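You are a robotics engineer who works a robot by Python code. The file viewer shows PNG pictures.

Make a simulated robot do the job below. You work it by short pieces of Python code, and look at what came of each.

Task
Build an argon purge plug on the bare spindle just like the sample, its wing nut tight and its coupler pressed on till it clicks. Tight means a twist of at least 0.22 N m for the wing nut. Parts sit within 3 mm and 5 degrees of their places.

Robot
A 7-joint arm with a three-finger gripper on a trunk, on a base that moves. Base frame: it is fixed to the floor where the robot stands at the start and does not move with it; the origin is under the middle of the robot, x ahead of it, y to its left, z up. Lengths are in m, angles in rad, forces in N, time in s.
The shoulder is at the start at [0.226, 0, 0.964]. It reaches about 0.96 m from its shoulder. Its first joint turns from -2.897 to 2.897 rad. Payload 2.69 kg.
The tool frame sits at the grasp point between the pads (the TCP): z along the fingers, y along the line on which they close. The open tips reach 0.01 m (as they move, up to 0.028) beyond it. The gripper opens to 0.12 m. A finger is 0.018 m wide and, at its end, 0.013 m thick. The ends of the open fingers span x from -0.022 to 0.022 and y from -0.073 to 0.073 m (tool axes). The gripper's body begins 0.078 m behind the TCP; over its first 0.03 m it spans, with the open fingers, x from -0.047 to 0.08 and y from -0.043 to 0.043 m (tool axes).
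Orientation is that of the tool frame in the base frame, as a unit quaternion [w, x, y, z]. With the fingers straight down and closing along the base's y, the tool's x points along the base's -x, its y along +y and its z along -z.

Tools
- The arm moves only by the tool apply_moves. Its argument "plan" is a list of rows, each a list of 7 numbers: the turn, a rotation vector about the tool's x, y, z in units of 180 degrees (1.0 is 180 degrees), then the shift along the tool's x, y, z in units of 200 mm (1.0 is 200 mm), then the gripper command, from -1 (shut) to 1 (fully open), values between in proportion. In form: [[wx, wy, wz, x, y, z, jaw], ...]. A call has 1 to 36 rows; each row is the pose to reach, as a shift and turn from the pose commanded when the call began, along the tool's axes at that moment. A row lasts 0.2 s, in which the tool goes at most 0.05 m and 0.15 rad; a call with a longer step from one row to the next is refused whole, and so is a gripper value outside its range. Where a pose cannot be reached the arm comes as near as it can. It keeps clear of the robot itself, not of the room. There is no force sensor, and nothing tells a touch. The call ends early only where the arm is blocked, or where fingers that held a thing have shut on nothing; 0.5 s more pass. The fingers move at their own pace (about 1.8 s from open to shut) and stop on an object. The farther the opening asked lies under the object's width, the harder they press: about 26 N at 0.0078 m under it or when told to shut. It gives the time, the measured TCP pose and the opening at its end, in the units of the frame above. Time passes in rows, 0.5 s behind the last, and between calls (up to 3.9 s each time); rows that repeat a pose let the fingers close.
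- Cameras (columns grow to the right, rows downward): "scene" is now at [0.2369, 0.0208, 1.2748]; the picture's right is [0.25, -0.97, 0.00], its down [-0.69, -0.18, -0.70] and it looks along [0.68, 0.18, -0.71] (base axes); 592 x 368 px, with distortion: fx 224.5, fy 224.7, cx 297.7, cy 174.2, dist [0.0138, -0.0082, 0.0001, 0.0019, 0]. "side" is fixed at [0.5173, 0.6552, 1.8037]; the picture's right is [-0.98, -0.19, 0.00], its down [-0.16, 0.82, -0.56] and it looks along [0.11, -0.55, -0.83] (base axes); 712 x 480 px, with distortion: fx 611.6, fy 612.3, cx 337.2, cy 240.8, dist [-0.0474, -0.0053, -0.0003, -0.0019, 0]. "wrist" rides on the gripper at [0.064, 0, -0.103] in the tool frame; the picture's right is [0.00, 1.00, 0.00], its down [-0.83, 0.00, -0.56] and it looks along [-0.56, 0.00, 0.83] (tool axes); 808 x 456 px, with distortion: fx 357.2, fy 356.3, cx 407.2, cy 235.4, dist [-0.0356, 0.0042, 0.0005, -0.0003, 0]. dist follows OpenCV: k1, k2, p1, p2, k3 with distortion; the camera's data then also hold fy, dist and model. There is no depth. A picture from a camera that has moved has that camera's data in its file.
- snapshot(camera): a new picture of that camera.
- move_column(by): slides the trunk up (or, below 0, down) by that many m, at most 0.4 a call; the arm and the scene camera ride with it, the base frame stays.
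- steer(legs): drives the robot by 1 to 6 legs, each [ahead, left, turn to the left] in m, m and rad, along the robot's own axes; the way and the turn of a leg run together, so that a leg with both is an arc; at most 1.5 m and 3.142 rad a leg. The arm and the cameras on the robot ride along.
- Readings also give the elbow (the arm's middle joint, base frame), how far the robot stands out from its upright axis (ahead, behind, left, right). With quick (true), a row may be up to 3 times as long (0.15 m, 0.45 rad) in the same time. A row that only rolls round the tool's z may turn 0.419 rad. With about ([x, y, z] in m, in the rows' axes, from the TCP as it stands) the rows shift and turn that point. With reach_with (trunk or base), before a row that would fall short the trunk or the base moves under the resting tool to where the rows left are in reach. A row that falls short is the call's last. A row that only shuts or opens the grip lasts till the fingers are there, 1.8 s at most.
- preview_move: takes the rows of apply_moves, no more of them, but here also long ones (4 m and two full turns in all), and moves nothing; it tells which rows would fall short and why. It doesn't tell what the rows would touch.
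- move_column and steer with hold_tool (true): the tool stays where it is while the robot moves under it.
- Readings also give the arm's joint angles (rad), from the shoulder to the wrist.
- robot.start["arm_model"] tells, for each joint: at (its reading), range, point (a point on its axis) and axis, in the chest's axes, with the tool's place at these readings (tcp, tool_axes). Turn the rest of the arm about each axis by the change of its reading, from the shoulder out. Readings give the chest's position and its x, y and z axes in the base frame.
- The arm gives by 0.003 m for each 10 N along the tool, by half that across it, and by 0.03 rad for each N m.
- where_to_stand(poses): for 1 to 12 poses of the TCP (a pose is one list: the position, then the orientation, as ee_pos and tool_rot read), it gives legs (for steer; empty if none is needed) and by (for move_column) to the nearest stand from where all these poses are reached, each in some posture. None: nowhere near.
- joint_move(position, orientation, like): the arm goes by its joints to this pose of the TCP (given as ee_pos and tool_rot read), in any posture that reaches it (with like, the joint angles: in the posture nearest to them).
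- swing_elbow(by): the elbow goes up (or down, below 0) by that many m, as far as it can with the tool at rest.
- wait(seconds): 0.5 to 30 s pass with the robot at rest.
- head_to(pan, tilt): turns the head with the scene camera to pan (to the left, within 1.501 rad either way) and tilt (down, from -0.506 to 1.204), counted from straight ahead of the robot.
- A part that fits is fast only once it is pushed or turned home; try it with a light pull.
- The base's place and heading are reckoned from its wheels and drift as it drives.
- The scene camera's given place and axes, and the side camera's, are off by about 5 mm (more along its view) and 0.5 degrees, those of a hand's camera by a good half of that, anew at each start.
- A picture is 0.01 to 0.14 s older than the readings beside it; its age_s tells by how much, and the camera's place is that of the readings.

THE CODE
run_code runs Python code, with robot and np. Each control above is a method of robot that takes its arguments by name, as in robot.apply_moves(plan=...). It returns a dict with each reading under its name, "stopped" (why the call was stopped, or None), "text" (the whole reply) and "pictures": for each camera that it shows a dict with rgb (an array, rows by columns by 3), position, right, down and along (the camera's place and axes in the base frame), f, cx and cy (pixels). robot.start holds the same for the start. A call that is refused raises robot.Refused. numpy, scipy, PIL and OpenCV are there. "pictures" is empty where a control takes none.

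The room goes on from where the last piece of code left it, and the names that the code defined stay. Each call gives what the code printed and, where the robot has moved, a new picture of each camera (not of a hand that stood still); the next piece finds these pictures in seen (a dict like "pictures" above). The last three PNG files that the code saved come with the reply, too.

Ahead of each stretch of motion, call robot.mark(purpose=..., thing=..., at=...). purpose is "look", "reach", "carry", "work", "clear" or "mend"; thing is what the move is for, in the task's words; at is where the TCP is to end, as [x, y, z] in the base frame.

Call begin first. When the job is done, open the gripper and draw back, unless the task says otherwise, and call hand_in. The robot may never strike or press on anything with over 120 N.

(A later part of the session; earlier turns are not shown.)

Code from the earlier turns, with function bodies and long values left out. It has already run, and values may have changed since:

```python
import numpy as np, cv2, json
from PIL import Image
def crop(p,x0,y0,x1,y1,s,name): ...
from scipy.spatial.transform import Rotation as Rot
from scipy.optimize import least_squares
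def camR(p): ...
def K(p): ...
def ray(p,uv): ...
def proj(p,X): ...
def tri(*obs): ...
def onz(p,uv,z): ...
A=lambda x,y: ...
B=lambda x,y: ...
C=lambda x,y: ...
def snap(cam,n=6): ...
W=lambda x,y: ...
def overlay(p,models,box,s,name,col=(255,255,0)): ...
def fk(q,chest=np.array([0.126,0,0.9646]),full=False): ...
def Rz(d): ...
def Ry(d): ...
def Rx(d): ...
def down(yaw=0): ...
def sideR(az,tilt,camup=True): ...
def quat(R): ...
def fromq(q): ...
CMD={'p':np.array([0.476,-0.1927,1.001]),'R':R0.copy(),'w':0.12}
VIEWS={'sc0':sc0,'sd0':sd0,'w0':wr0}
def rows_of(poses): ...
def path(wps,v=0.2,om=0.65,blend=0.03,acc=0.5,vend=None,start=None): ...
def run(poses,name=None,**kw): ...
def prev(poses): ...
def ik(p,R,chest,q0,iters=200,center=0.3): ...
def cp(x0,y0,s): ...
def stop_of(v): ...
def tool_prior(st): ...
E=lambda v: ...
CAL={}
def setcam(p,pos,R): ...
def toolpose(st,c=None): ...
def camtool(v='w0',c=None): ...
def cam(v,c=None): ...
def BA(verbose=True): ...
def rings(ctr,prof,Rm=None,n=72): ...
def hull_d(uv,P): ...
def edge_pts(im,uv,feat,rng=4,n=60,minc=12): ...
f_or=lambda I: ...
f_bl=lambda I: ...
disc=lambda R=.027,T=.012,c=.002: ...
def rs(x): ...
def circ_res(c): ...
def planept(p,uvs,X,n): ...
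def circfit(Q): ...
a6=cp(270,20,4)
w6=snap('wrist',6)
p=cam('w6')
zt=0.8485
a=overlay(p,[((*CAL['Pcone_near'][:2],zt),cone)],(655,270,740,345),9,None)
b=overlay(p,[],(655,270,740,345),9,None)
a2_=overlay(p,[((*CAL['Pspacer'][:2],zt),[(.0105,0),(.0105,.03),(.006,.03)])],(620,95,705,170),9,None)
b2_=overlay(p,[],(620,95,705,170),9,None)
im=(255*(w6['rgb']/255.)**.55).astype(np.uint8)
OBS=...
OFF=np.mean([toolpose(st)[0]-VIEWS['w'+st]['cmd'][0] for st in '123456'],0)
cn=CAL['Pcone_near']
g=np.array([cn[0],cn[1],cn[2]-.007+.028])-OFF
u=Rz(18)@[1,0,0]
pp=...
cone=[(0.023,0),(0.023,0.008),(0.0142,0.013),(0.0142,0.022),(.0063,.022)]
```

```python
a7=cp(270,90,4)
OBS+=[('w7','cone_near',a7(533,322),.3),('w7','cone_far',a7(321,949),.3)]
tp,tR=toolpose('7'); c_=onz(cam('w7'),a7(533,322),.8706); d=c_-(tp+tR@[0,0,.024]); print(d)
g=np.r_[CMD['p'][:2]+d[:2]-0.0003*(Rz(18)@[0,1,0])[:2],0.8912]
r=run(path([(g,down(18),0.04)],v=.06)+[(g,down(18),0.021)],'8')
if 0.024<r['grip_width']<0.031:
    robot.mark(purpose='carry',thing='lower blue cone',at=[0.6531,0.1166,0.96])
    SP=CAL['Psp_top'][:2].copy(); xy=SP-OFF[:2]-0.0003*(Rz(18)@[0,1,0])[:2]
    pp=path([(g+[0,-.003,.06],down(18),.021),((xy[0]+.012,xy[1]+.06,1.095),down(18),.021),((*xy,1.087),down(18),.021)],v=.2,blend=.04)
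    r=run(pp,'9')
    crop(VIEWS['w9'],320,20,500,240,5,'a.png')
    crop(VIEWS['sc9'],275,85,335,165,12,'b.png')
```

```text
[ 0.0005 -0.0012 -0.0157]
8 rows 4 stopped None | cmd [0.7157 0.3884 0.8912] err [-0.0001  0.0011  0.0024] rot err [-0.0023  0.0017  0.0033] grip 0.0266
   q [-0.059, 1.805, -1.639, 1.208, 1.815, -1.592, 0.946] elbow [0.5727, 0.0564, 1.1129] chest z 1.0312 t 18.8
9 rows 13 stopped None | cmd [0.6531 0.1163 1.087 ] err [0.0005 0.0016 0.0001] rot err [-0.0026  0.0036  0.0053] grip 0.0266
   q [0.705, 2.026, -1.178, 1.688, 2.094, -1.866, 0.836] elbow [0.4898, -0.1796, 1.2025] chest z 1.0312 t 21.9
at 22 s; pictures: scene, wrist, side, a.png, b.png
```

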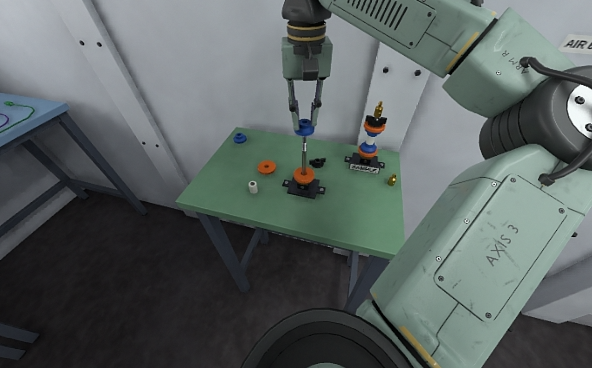

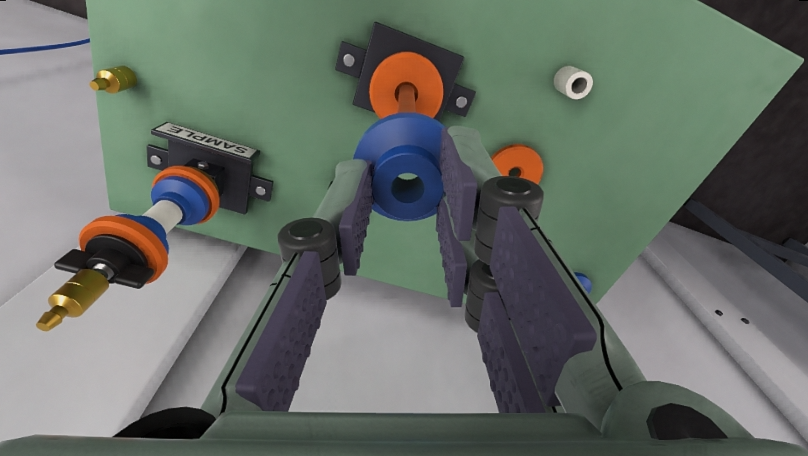

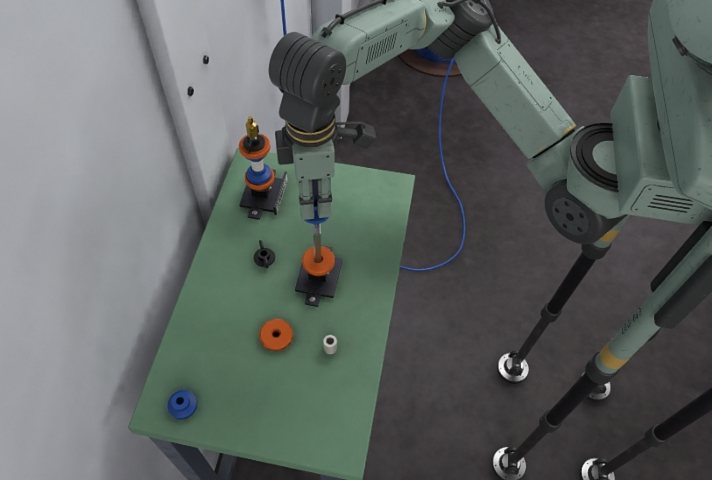

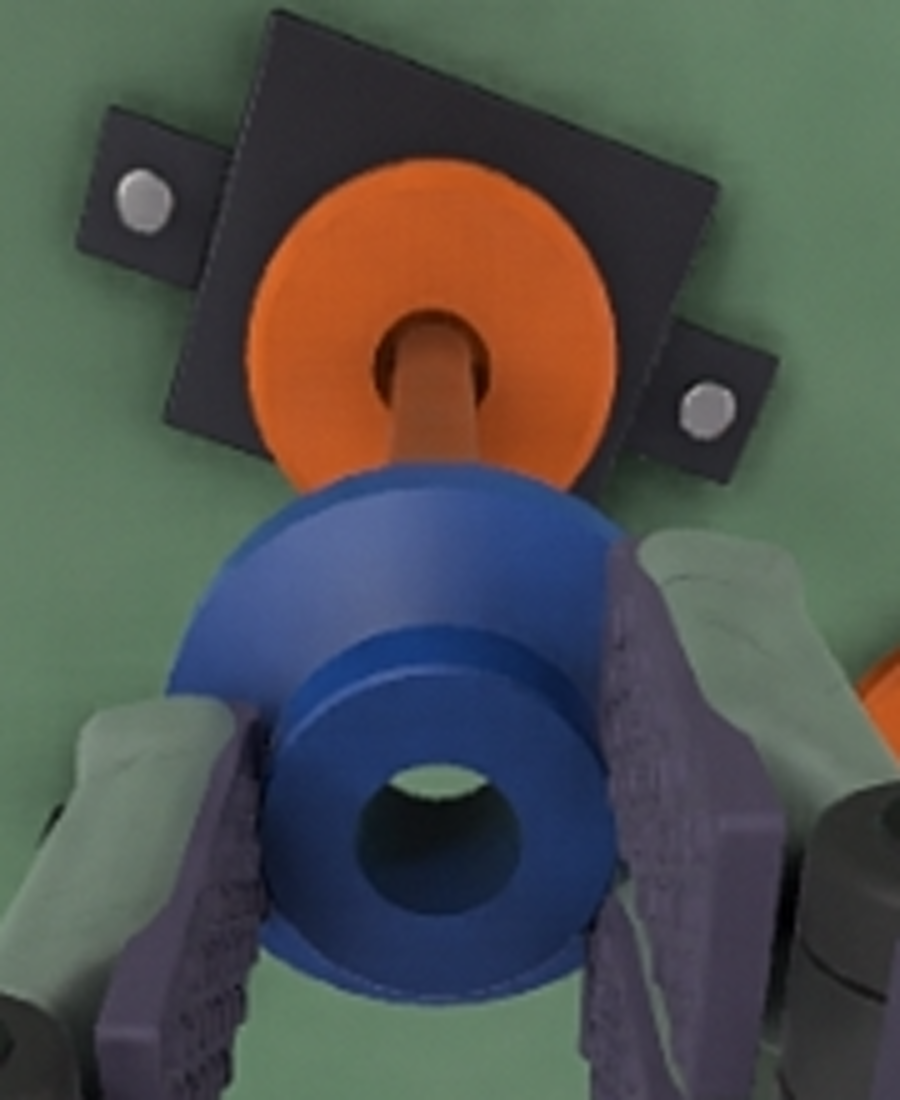

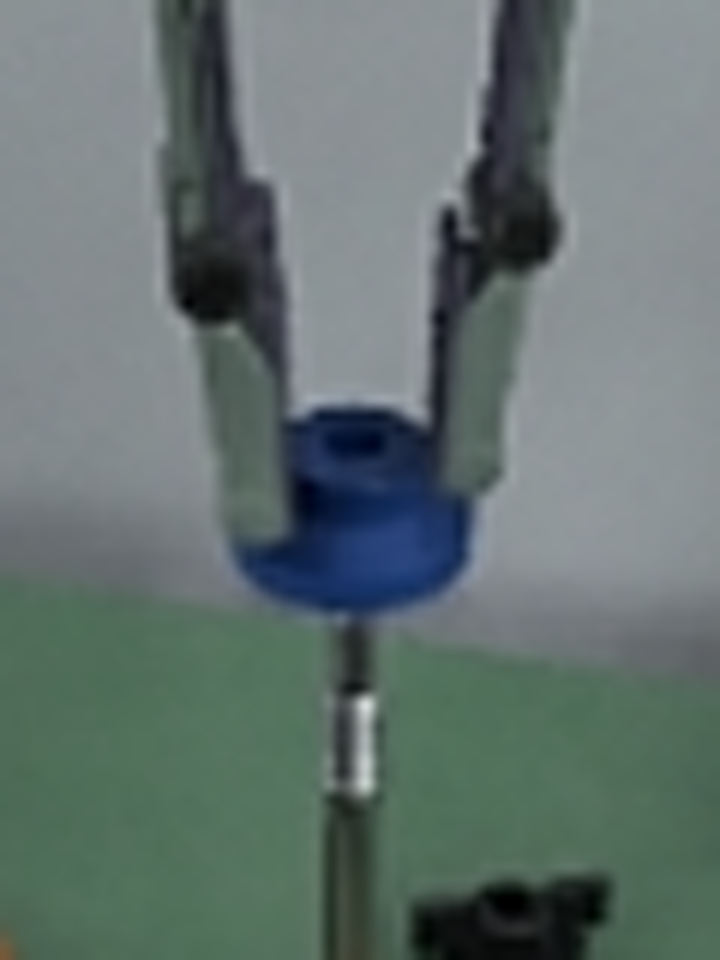

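```python
def screws(v,names=('screwL','screwR','s_screwL','s_screwR')):
    p=cam(v); out=[]; G=p['rgb'].astype(float); G=G.min(2)
    for k in names:
        X=CAL['P'+k]
        if (X-p['position'])@p['along']<.03: continue
        uv=proj(p,rings(X,[(.0065,0)],n=24))
        if uv.min()<1 or uv[:,0].max()>G.shape[1]-2 or uv[:,1].max()>G.shape[0]-2: continue
        m=np.zeros(G.shape,np.uint8); cv2.fillConvexPoly(m,(uv*16).round().astype(np.int32),1,shift=4); yy,xx=np.nonzero(m); g=G[yy,xx]
        lo,hi=np.percentile(g,[25,88]); w=np.clip((g-lo)/(hi-lo+1e-6)*1.6-.3,0,1); f=w.mean()
        c=np.array([xx@w,yy@w])/w.sum()
        if hi-lo>45 and .25<f<.5 and np.linalg.norm(c-proj(p,X)[0])<4: out.append((v,k,c,.4))
    return out
def refine(st,extra=(),names=('screwL','screwR','s_screwL','s_screwR')):
    v='w'+st; ob=screws(v,names)+list(extra)
    def f(d):
        c=dict(CAL); c['T'+st]=d; p=cam(v,c)
        return np.concatenate([(proj(p,CAL['P'+o[1]])[0]-o[2])/o[3] for o in ob]+[d/[.0005,.0005,.0006,.0017,.0017,.0017]])
    s=least_squares(f,np.zeros(6),x_scale=.001,loss='soft_l1',f_scale=2); CAL['T'+st]=s.x
    tp,tR=toolpose(st); print('refine',[o[1] for o in ob],s.x,'max res %.1f'%abs(s.fun).max(),'actual-cmd',tp-VIEWS[v]['cmd'][0],Rot.from_matrix(tR@VIEWS[v]['cmd'][1].T).as_rotvec()); return tp,tR
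def fitpart(p,circs,X0,n0,sig=(.002,.002,.001),st=.03):
    """circs: (r,h,uvs); origin X, axis n in the frame of camera p"""
    n0=np.array(n0,float); e1=np.cross(n0,[0,1,0]); e1/=np.linalg.norm(e1); e2=np.cross(n0,e1)
    def un(x): n=n0+x[3]*e1+x[4]*e2; return np.array(X0)+x[:3],n/np.linalg.norm(n)
    def f(x):
        X,n=un(x)
        return np.concatenate([(np.linalg.norm(planept(p,u,X+h*n,n)-X-h*n,axis=1)-r-x[5+i])/.00015 for i,(r,h,u) in enumerate(circs)]+[x[:3]/sig,x[3:5]/st,x[5:]/.0002])
    s=least_squares(f,np.zeros(5+len(circs)),x_scale=.001,loss='soft_l1',f_scale=2); X,n=un(s.x); print('part',X,n,'dr',s.x[5:],'max res %.1f'%abs(s.fun).max()); return X,n
tp,tR=refine('9'); a9=cp(320,20,5); L=lambda f,l:[f(*u) for u in l]
X,n=fitpart(camtool('w9'),[(.0063,0,L(a9,[(439,764),(439,915),(357,838),(521,838)])),(.0063,-.022,L(a9,[(440,801),(390,779),(490,780)])),(.023,-.014,L(a9,[(440,485),(300,528),(570,522),(440,1003),(300,972)])),(.023,-.022,L(a9,[(440,461),(320,488),(560,490)])),(.014,-.009,L(a9,[(440,625),(340,657),(540,657)]))],[0,0,.0215],[0,0,-1])
print('tip in tool',tR.T@(CAL['Psp_top']-tp),'bottom',X-.022*n,'axis world',tR@n,'mid world',tp+tR@(X-.011*n))
```

```text
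refine ['screwR', 's_screwL', 's_screwR'] [ 0.0003  0.0005  0.      0.0011 -0.0009 -0.0002] max res 0.9 actual-cmd [0.0007 0.0011 0.0001] [-0.0004  0.0025  0.0066]
part [-0.0002  0.0007  0.023 ] [ 0.0129  0.001  -0.9999] dr [-0.      0.     -0.0002 -0.     -0.0002] max res 2.4
tip in tool [ 0.0006 -0.0003  0.056 ] bottom [-0.0005  0.0007  0.045 ] axis world [-0.01   -0.0028  0.9999] mid world [0.6538 0.1182 1.0531]
at 22 s; pictures: none, as the robot has not moved
```

```python
xy=CMD['p'][:2]+SP-(tp+tR@(X-.014*n))[:2]
r=run(path([((*xy,1.080),down(18),.021),((*xy,1.046),down(18),.021)],v=.045),'10')
tp,tR=refine('10')
overlay(cam('w10'),[((*SP,0),[(.0032,1.0311)]),(tp+tR@X,[(.0063,0)])],(350,140,470,240),10,'a.png')
print('mid world',tp+tR@(X-.011*n))
```

```text
10 rows 6 stopped None | cmd [0.6524 0.1151 1.046 ] err [0.0011 0.0016 0.0008] rot err [-0.0026  0.0036  0.0053] grip 0.0266
   q [0.728, 1.977, -1.223, 1.777, 2.054, -1.799, 0.862] elbow [0.4897, -0.1926, 1.1862] chest z 1.032 t 23.4
refine ['screwR', 's_screwL', 's_screwR'] [-0.0003 -0.     -0.0003  0.0003  0.001  -0.0008] max res 0.6 actual-cmd [0.0003 0.0018 0.0011] [-0.001   0.0037  0.0053]
mid world [0.6527 0.1176 1.0131]
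at 23 s; pictures: scene, wrist, side, a.png
```

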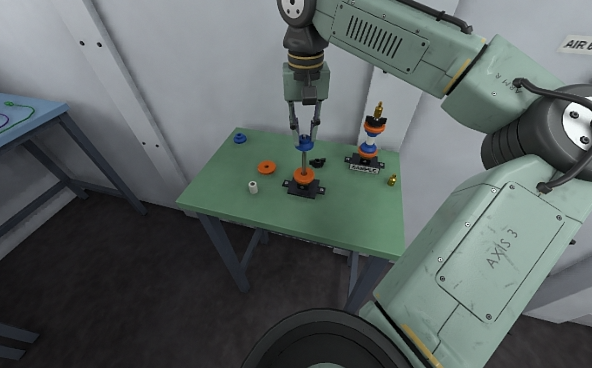

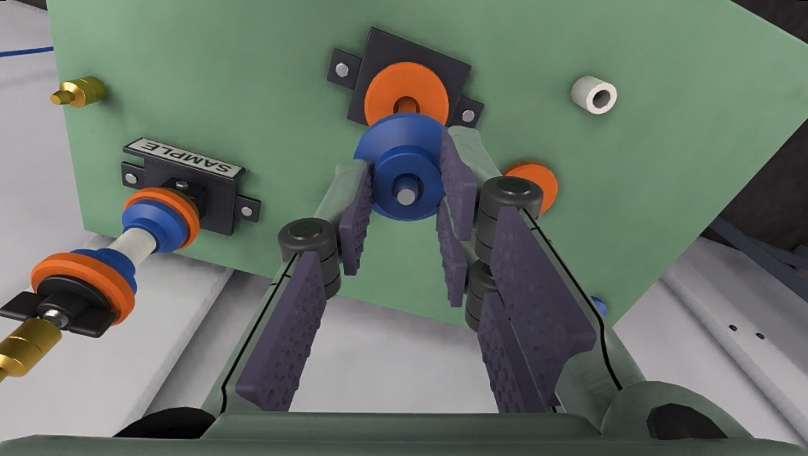

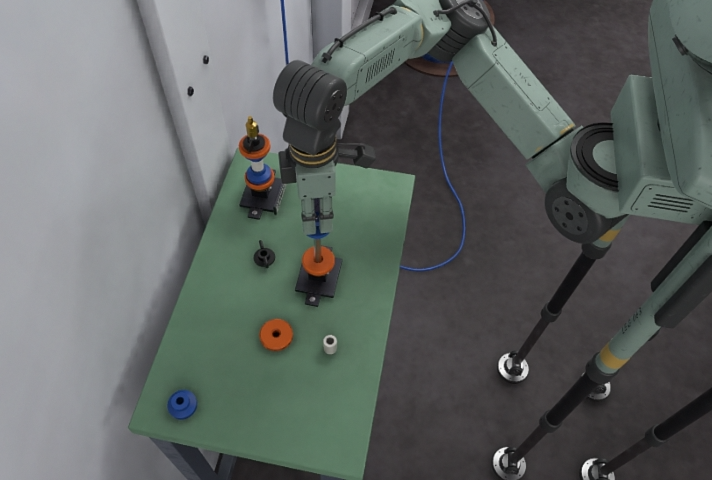

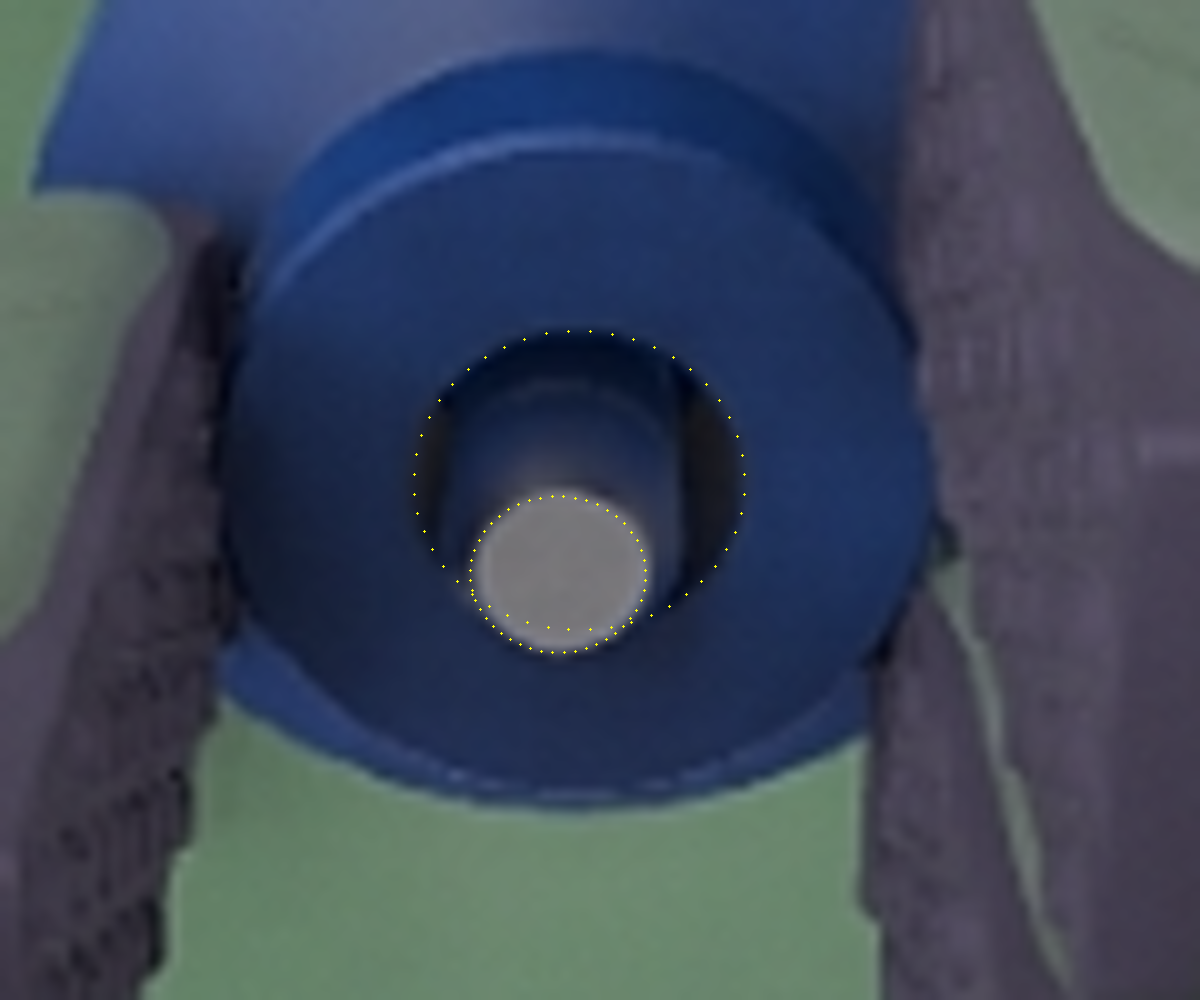

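```python
xy=xy+[0.0004,-0.0001]
r=run(path([((*xy,0.959),down(18),.021)],v=.09),None)
robot.mark(purpose='clear',thing='lower blue cone',at=[*xy.tolist(),0.959])
r=run([((*xy,0.959),down(18),.042)],'11')
sp=CAL['Pspacer']; g=np.array([sp[0],sp[1]-.001,0.8915])
robot.mark(purpose='reach',thing='white spacer',at=g.tolist())
pp=path([(CMD['p']-u*.052+[0,0,.02],down(18),.042),(g+[0,-.01,.06],down(18),.042),(g+[0,0,.025],down(18),.042)],v=.18,blend=.022)
print(np.array([down(18).T@(CAL['Psp_top']-p[0]) for p in pp[:6]]))
overlay(cam('w11'),[((*SP,.9056),cone)],(320,90,500,240),6,'a.png')
if not r['stopped'] and r['grip_width']>.038: 
    r=run(pp,'12')
    overlay(cam('w12'),[((*sp[:2],zt),[(.011,0),(.011,.03),(.0063,.03)])],(320,90,500,240),6,'b.png')
```

```text
None rows 6 stopped None | cmd [0.6528 0.115  0.959 ] err [-0.0001  0.0007  0.0015] rot err [ 0.0029 -0.0056  0.003 ] grip 0.0266
   q [0.756, 1.868, -1.337, 1.922, 1.929, -1.674, 0.906] elbow [0.4975, -0.208, 1.1424] chest z 1.0312 t 25.0
11 rows 1 stopped None | cmd [0.6528 0.115  0.959 ] err [-0.0012  0.0001  0.0012] rot err [ 0.0049 -0.0053  0.003 ] grip 0.0417
   q [0.757, 1.868, -1.335, 1.925, 1.93, -1.674, 0.908] elbow [0.4995, -0.2121, 1.1484] chest z 1.0312 t 25.8
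[[-0.0106  0.0018 -0.0684]
 [-0.0375  0.0014 -0.0581]
 [-0.0466 -0.0164 -0.0559]
 [-0.0355 -0.0493 -0.0627]
 [-0.0242 -0.0822 -0.0695]
 [-0.0129 -0.1151 -0.0763]]
12 rows 9 stopped None | cmd [0.6055 0.2496 0.9165] err [-0.0013  0.0007  0.0021] rot err [-0.002  -0.0003 -0.001 ] grip 0.0417
   q [0.424, 1.89, -1.468, 1.925, 1.906, -1.552, 1.201] elbow [0.5535, -0.109, 1.1502] chest z 1.0304 t 28.0
at 28 s; pictures: scene, wrist, side, a.png, b.png
```

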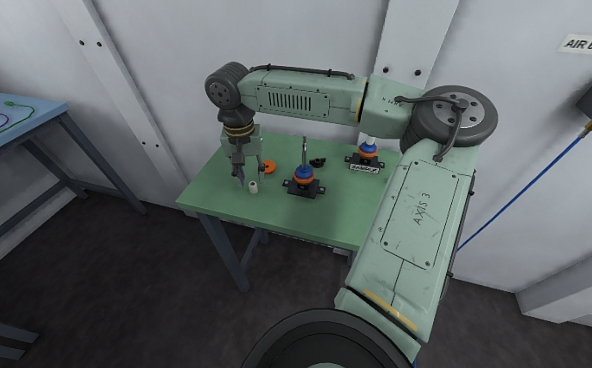

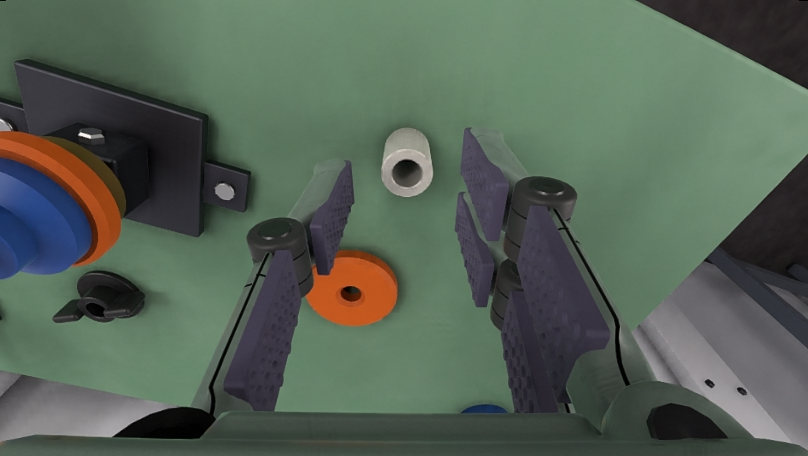

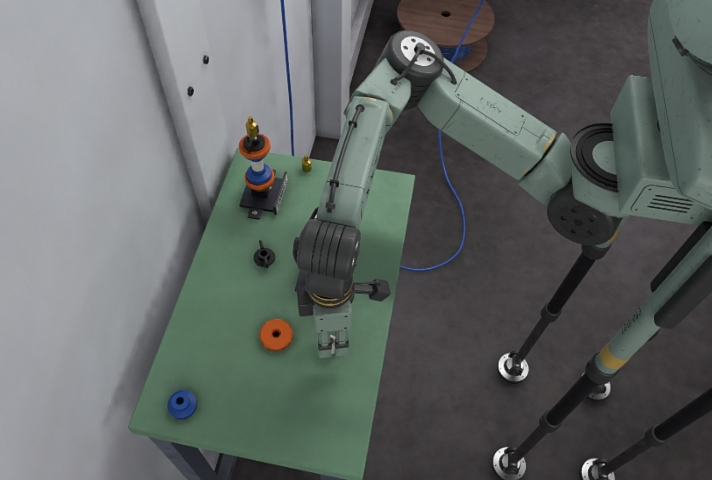

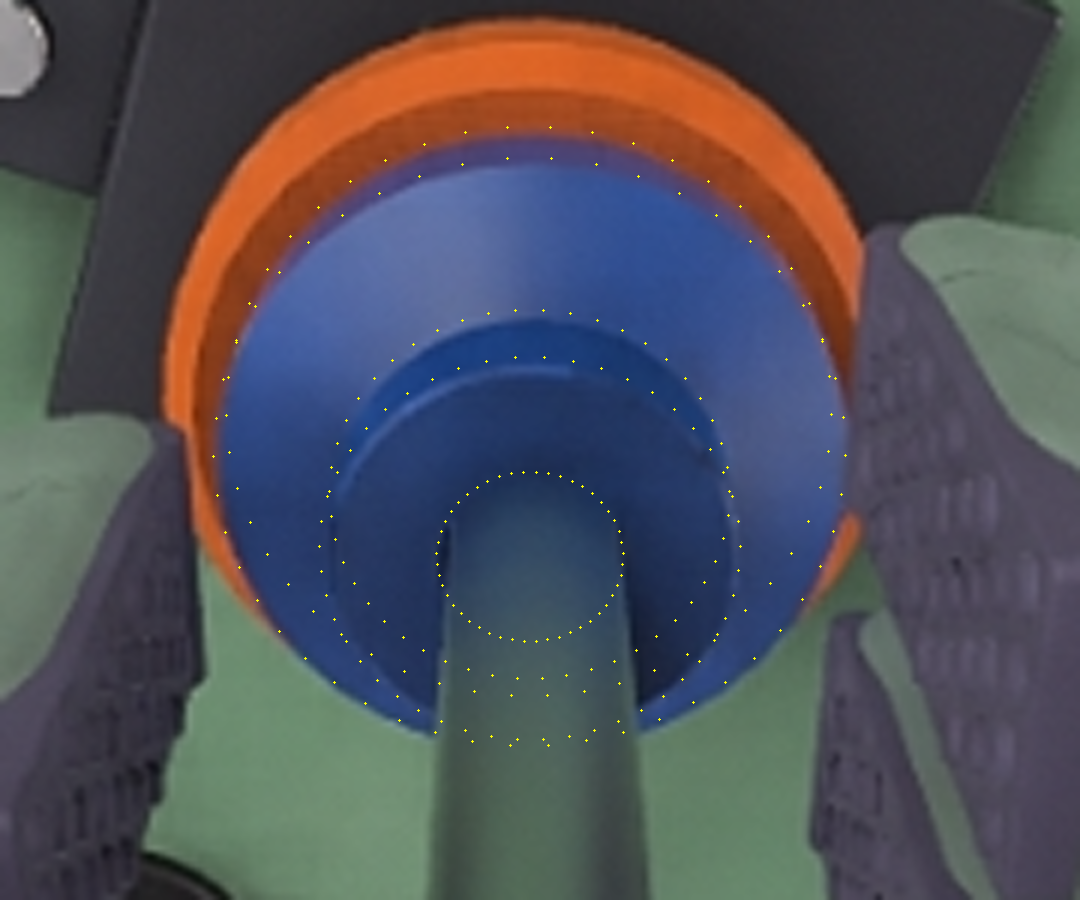

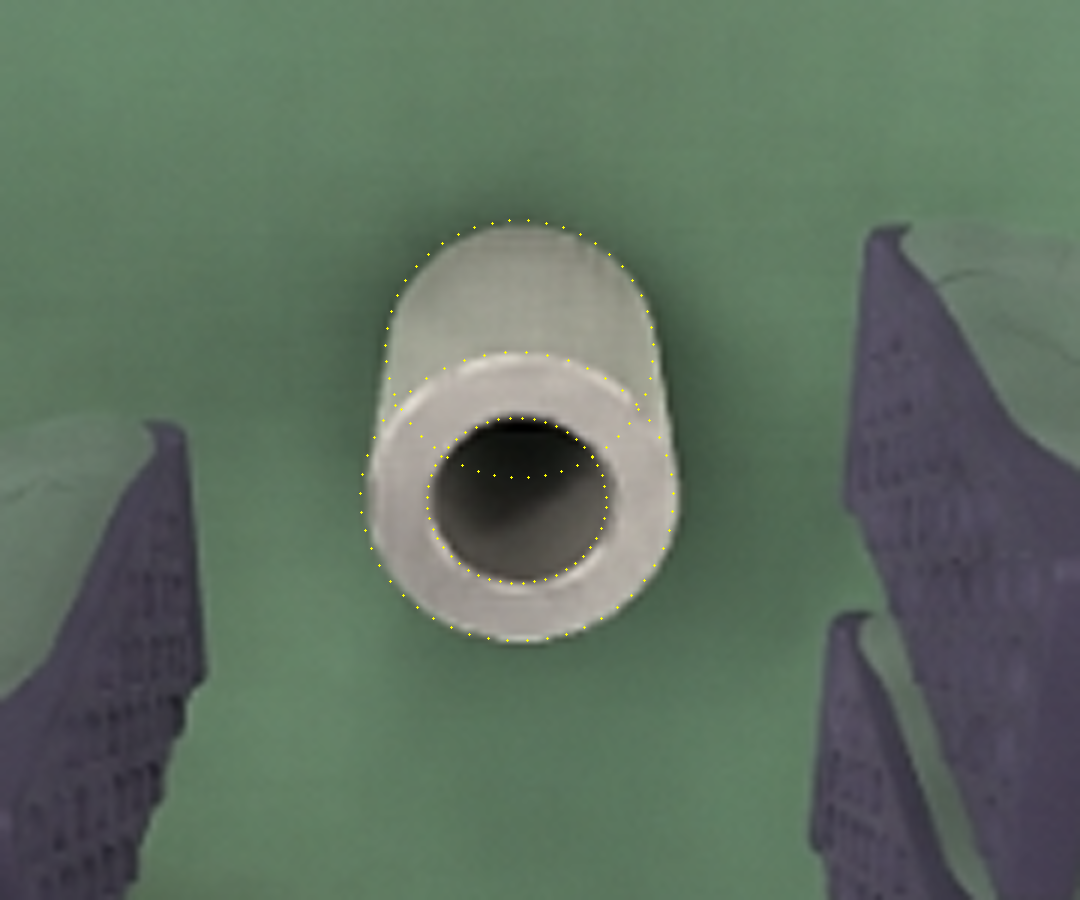

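```python
a12=cp(320,90,6); ey=(Rz(18)@[0,1,0])[:2]
tp,tR=toolpose('12'); c_=onz(cam('w12'),a12(523,498),.8783); d=c_-(tp+tR@[0,0,.02]); print(d)
g=np.r_[CMD['p'][:2]+d[:2]-0.0005*ey,0.8895]
r=run(path([(g,down(18),0.035)],v=.07)+[(g,down(18),0.015)],'13')
if 0.018<r['grip_width']<0.024:
    robot.mark(purpose='carry',thing='white spacer',at=[0.6526,0.115,0.97])
    xy=np.array([.6527,.1148])
    pp=path([(g+[0,-.002,.05],down(18),.015),((xy[0]-.022,xy[1]+.065,1.093),down(18),.015),((*xy,1.085),down(18),.015)],v=.2,blend=.035)
    print(np.array([down(18).T@(CAL['Psp_top']-p[0]) for p in pp]))
    r=run(pp,'14')
    crop(VIEWS['w14'],350,115,470,230,10,'a.png')
    crop(VIEWS['sc14'],275,85,335,165,12,'b.png')
    tp,tR=refine('14')
```

```text
[ 0.0013  0.0008 -0.0202]
13 rows 4 stopped None | cmd [0.607  0.2499 0.8895] err [ 0.0004 -0.0002  0.0035] rot err [0.    0.    0.001] grip 0.0208
   q [0.419, 1.866, -1.52, 1.937, 1.864, -1.511, 1.203] elbow [0.5546, -0.1083, 1.1391] chest z 1.0308 t 30.5
[[-0.0029 -0.1404 -0.1313]
 [-0.0032 -0.1384 -0.102 ]
 [-0.0031 -0.1265 -0.0653]
 [-0.0028 -0.1099 -0.0299]
 [-0.0024 -0.0932  0.0056]
 [-0.0021 -0.0759  0.0401]
 [-0.0017 -0.0498  0.0574]
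 [-0.0013 -0.0221  0.0567]
 [-0.0011 -0.0044  0.0546]
 [-0.001   0.0019  0.0539]]
14 rows 10 stopped None | cmd [0.6527 0.1148 1.085 ] err [0.0016 0.0008 0.0033] rot err [0.002  0.0003 0.001 ] grip 0.0208
   q [0.705, 2.007, -1.164, 1.695, 2.079, -1.878, 0.845] elbow [0.4908, -0.1844, 1.1998] chest z 1.0329 t 32.9
refine ['screwR', 's_screwL', 's_screwR'] [ 0.0003  0.0002 -0.      0.0006 -0.0007  0.0004] max res 0.6 actual-cmd [0.0009 0.0006 0.0026] [ 0.0027 -0.0003  0.0034]
at 33 s; pictures: scene, wrist, side, a.png, b.png
```

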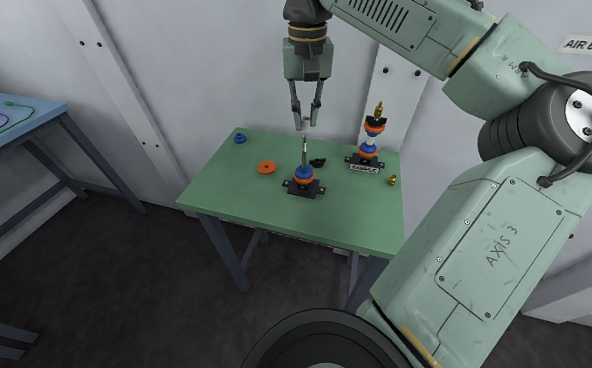

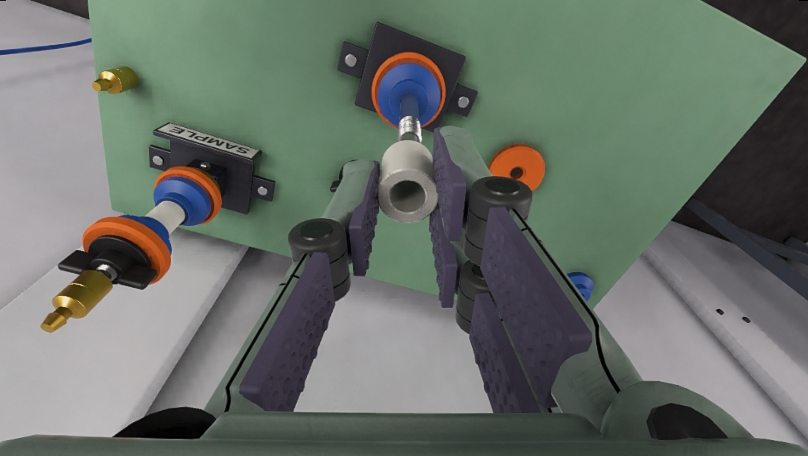

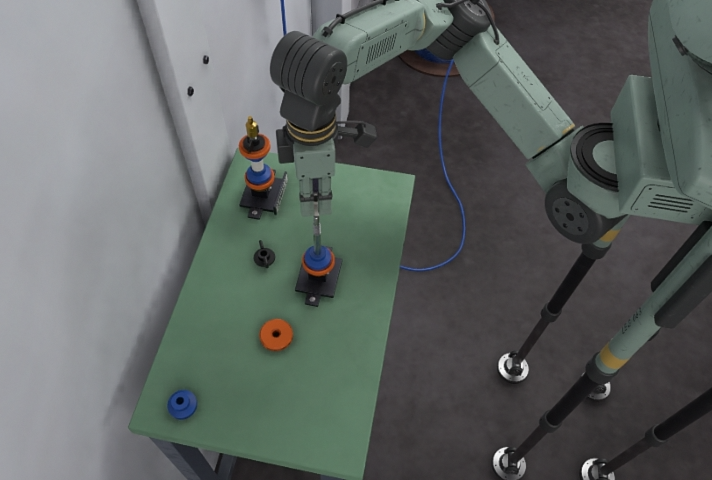

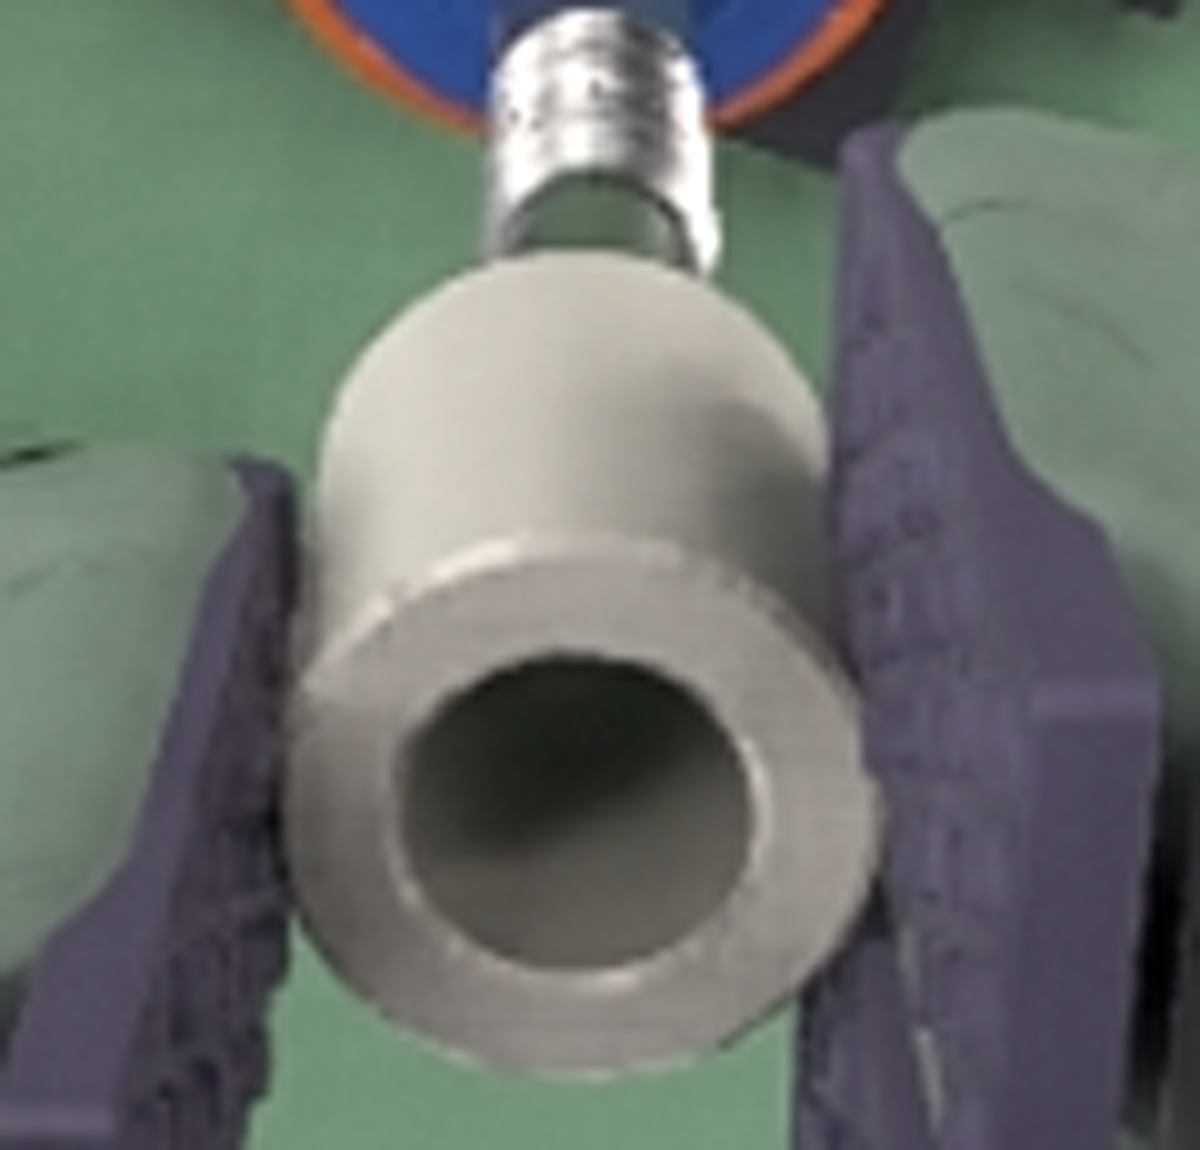

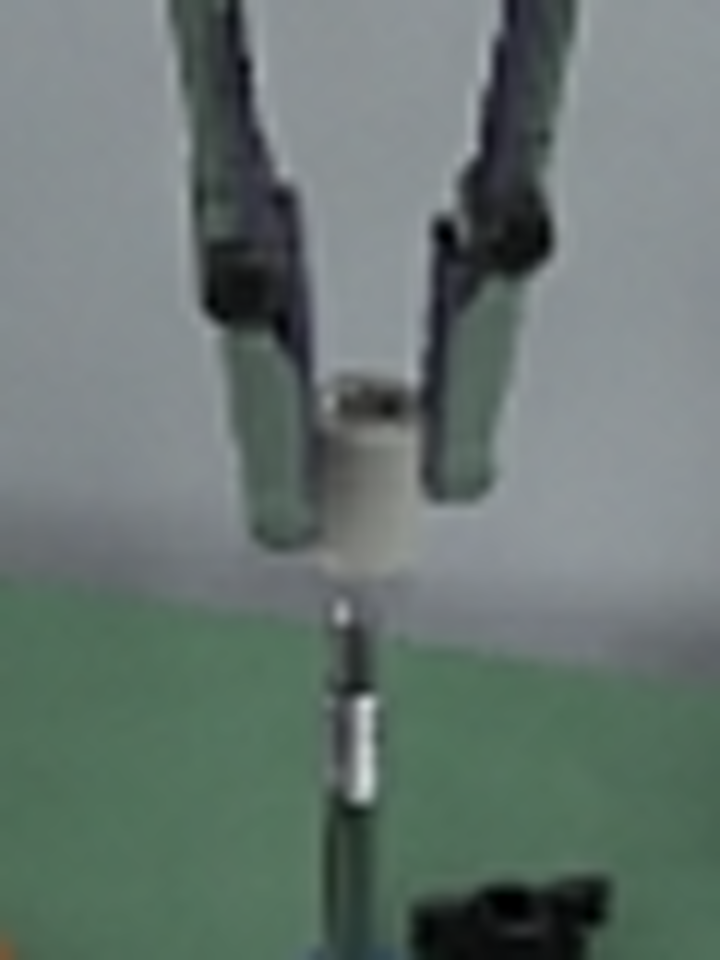

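```python
a14=cp(350,115,10)
z0=toolpose('13')[0][2]-.8783; print(z0)
X,n=fitpart(camtool('w14'),[(.0065,-.0005,L(a14,[(575,651),(575,972),(398,810),(753,810)])),(.011,-.0005,L(a14,[(575,531),(575,1080),(400,1028),(750,1030)])),(.011,-.0295,L(a14,[(577,250),(420,298),(735,298),(345,385),(810,385)]))],[0,0,z0],[0,0,-1],sig=(.001,.001,.0007))
print('tip in tool',tR.T@(CAL['Psp_top']-tp),'bottom',X-.03*n,'axis world',tR@n,'mid world',tp+tR@(X-.015*n))
dxy=SP-(tp+tR@(X-.02*n))[:2]; print(dxy)
assert np.linalg.norm(dxy)<.003 and (tR@n)[2]>.9997
xy=CMD['p'][:2]+dxy
r=run(path([((*xy,1.078),down(18),.015),((*xy,1.036),down(18),.015)],v=.05),'15')
tp,tR=refine('15')
overlay(cam('w15'),[((*SP,0),[(.0032,1.0311)]),(tp+tR@X,[(.0065,0)])],(350,140,470,240),8,'a.png')
print('mid world',tp+tR@(X-.015*n))
```

```text
0.013466817101341344
part [0.0009 0.0006 0.0136] [-0.0009 -0.0006 -1.    ] dr [-0.0001  0.      0.    ] max res 0.9
tip in tool [0.0001 0.0014 0.0565] bottom [0.0009 0.0006 0.0436] axis world [ 0.0008 -0.003   1.    ] mid world [0.6526 0.1158 1.059 ]
[0.0005 0.0011]
15 rows 6 stopped None | cmd [0.6532 0.1159 1.036 ] err [-0.0003  0.0012  0.0023] rot err [-0.002  -0.0003 -0.001 ] grip 0.0208
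   q [0.724, 1.948, -1.222, 1.792, 2.028, -1.801, 0.874] elbow [0.4959, -0.1944, 1.1754] chest z 1.033 t 34.4
refine ['screwL', 's_screwL'] [ 0.0002 -0.      0.0001 -0.0002 -0.0005  0.0003] max res 0.3 actual-cmd [0.0002 0.0006 0.0022] [-0.0009 -0.0011  0.0025]
mid world [0.6524 0.1168 1.0096]
at 34 s; pictures: scene, wrist, side, a.png
```

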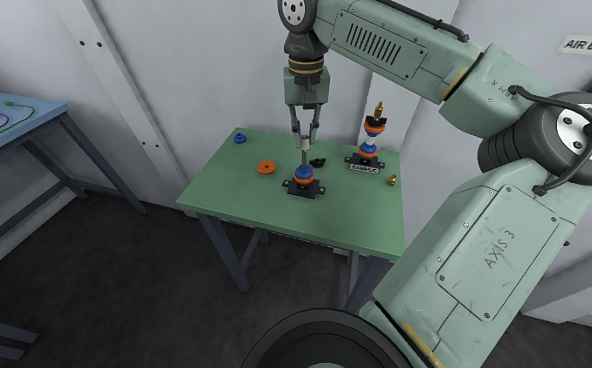

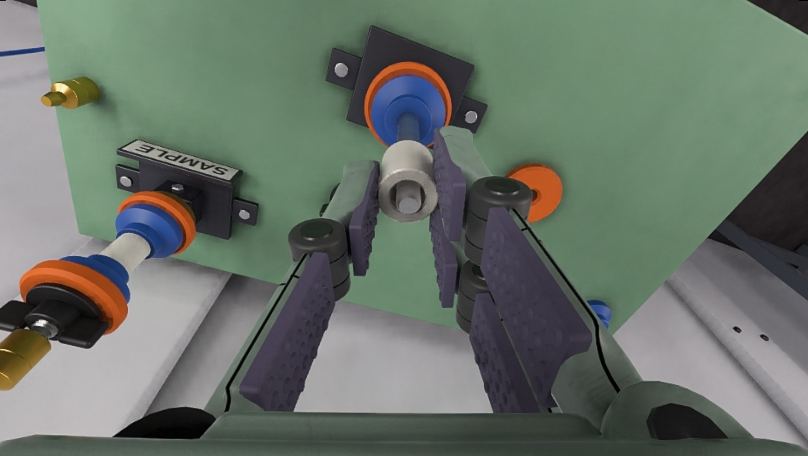

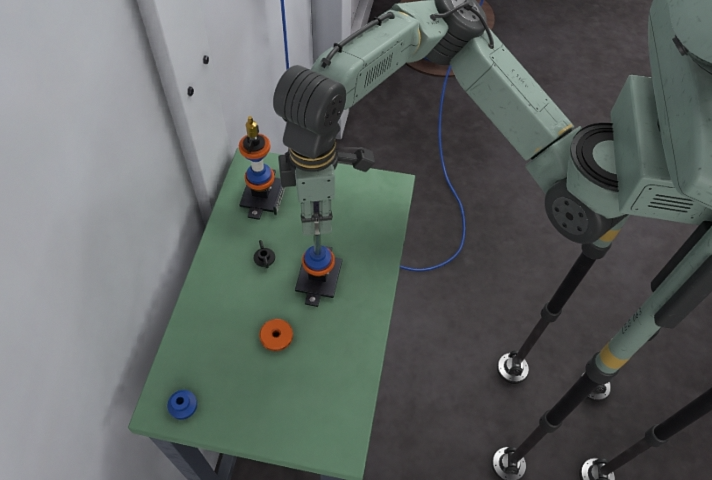

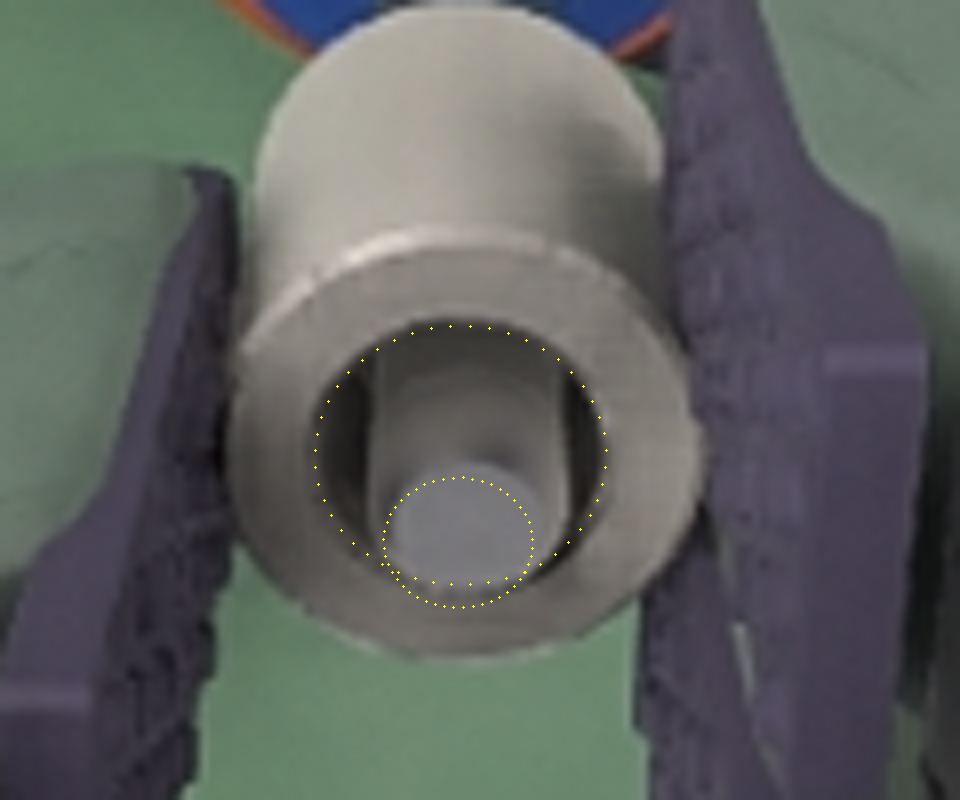

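```python
xy=xy+[0.0001,0.0001]
r=run(path([((*xy,0.970),down(18),.015)],v=.09),None)
robot.mark(purpose='clear',thing='white spacer',at=[*xy.tolist(),0.97])
r=run([((*xy,0.970),down(18),.04)],'16')
tp,tR=refine('16')
overlay(cam('w16'),[((*SP,.9056),cone),((*SP,.9276),[(.011,0),(.011,.03)])],(320,90,500,240),6,'a.png')
```

```text
None rows 5 stopped None | cmd [0.6533 0.116  0.97  ] err [0.0018 0.0008 0.002 ] rot err [ 0.0003 -0.002   0.001 ] grip 0.0208
   q [0.742, 1.869, -1.316, 1.894, 1.939, -1.707, 0.901] elbow [0.5028, -0.2053, 1.1456] chest z 1.0297 t 35.6
16 rows 1 stopped None | cmd [0.6533 0.116  0.97  ] err [0.0018 0.0008 0.002 ] rot err [ 0.0003 -0.002   0.001 ] grip 0.0398
   q [0.742, 1.869, -1.316, 1.895, 1.939, -1.707, 0.901] elbow [0.5028, -0.2053, 1.1456] chest z 1.0297 t 36.4
refine ['screwR', 's_screwL', 's_screwR'] [-0.0007 -0.0005 -0.0007  0.0002  0.0017 -0.0002] max res 1.4 actual-cmd [0.0014 0.0003 0.0009] [ 0.0008 -0.0001  0.0028]
at 36 s; pictures: scene, wrist, side, a.png
```

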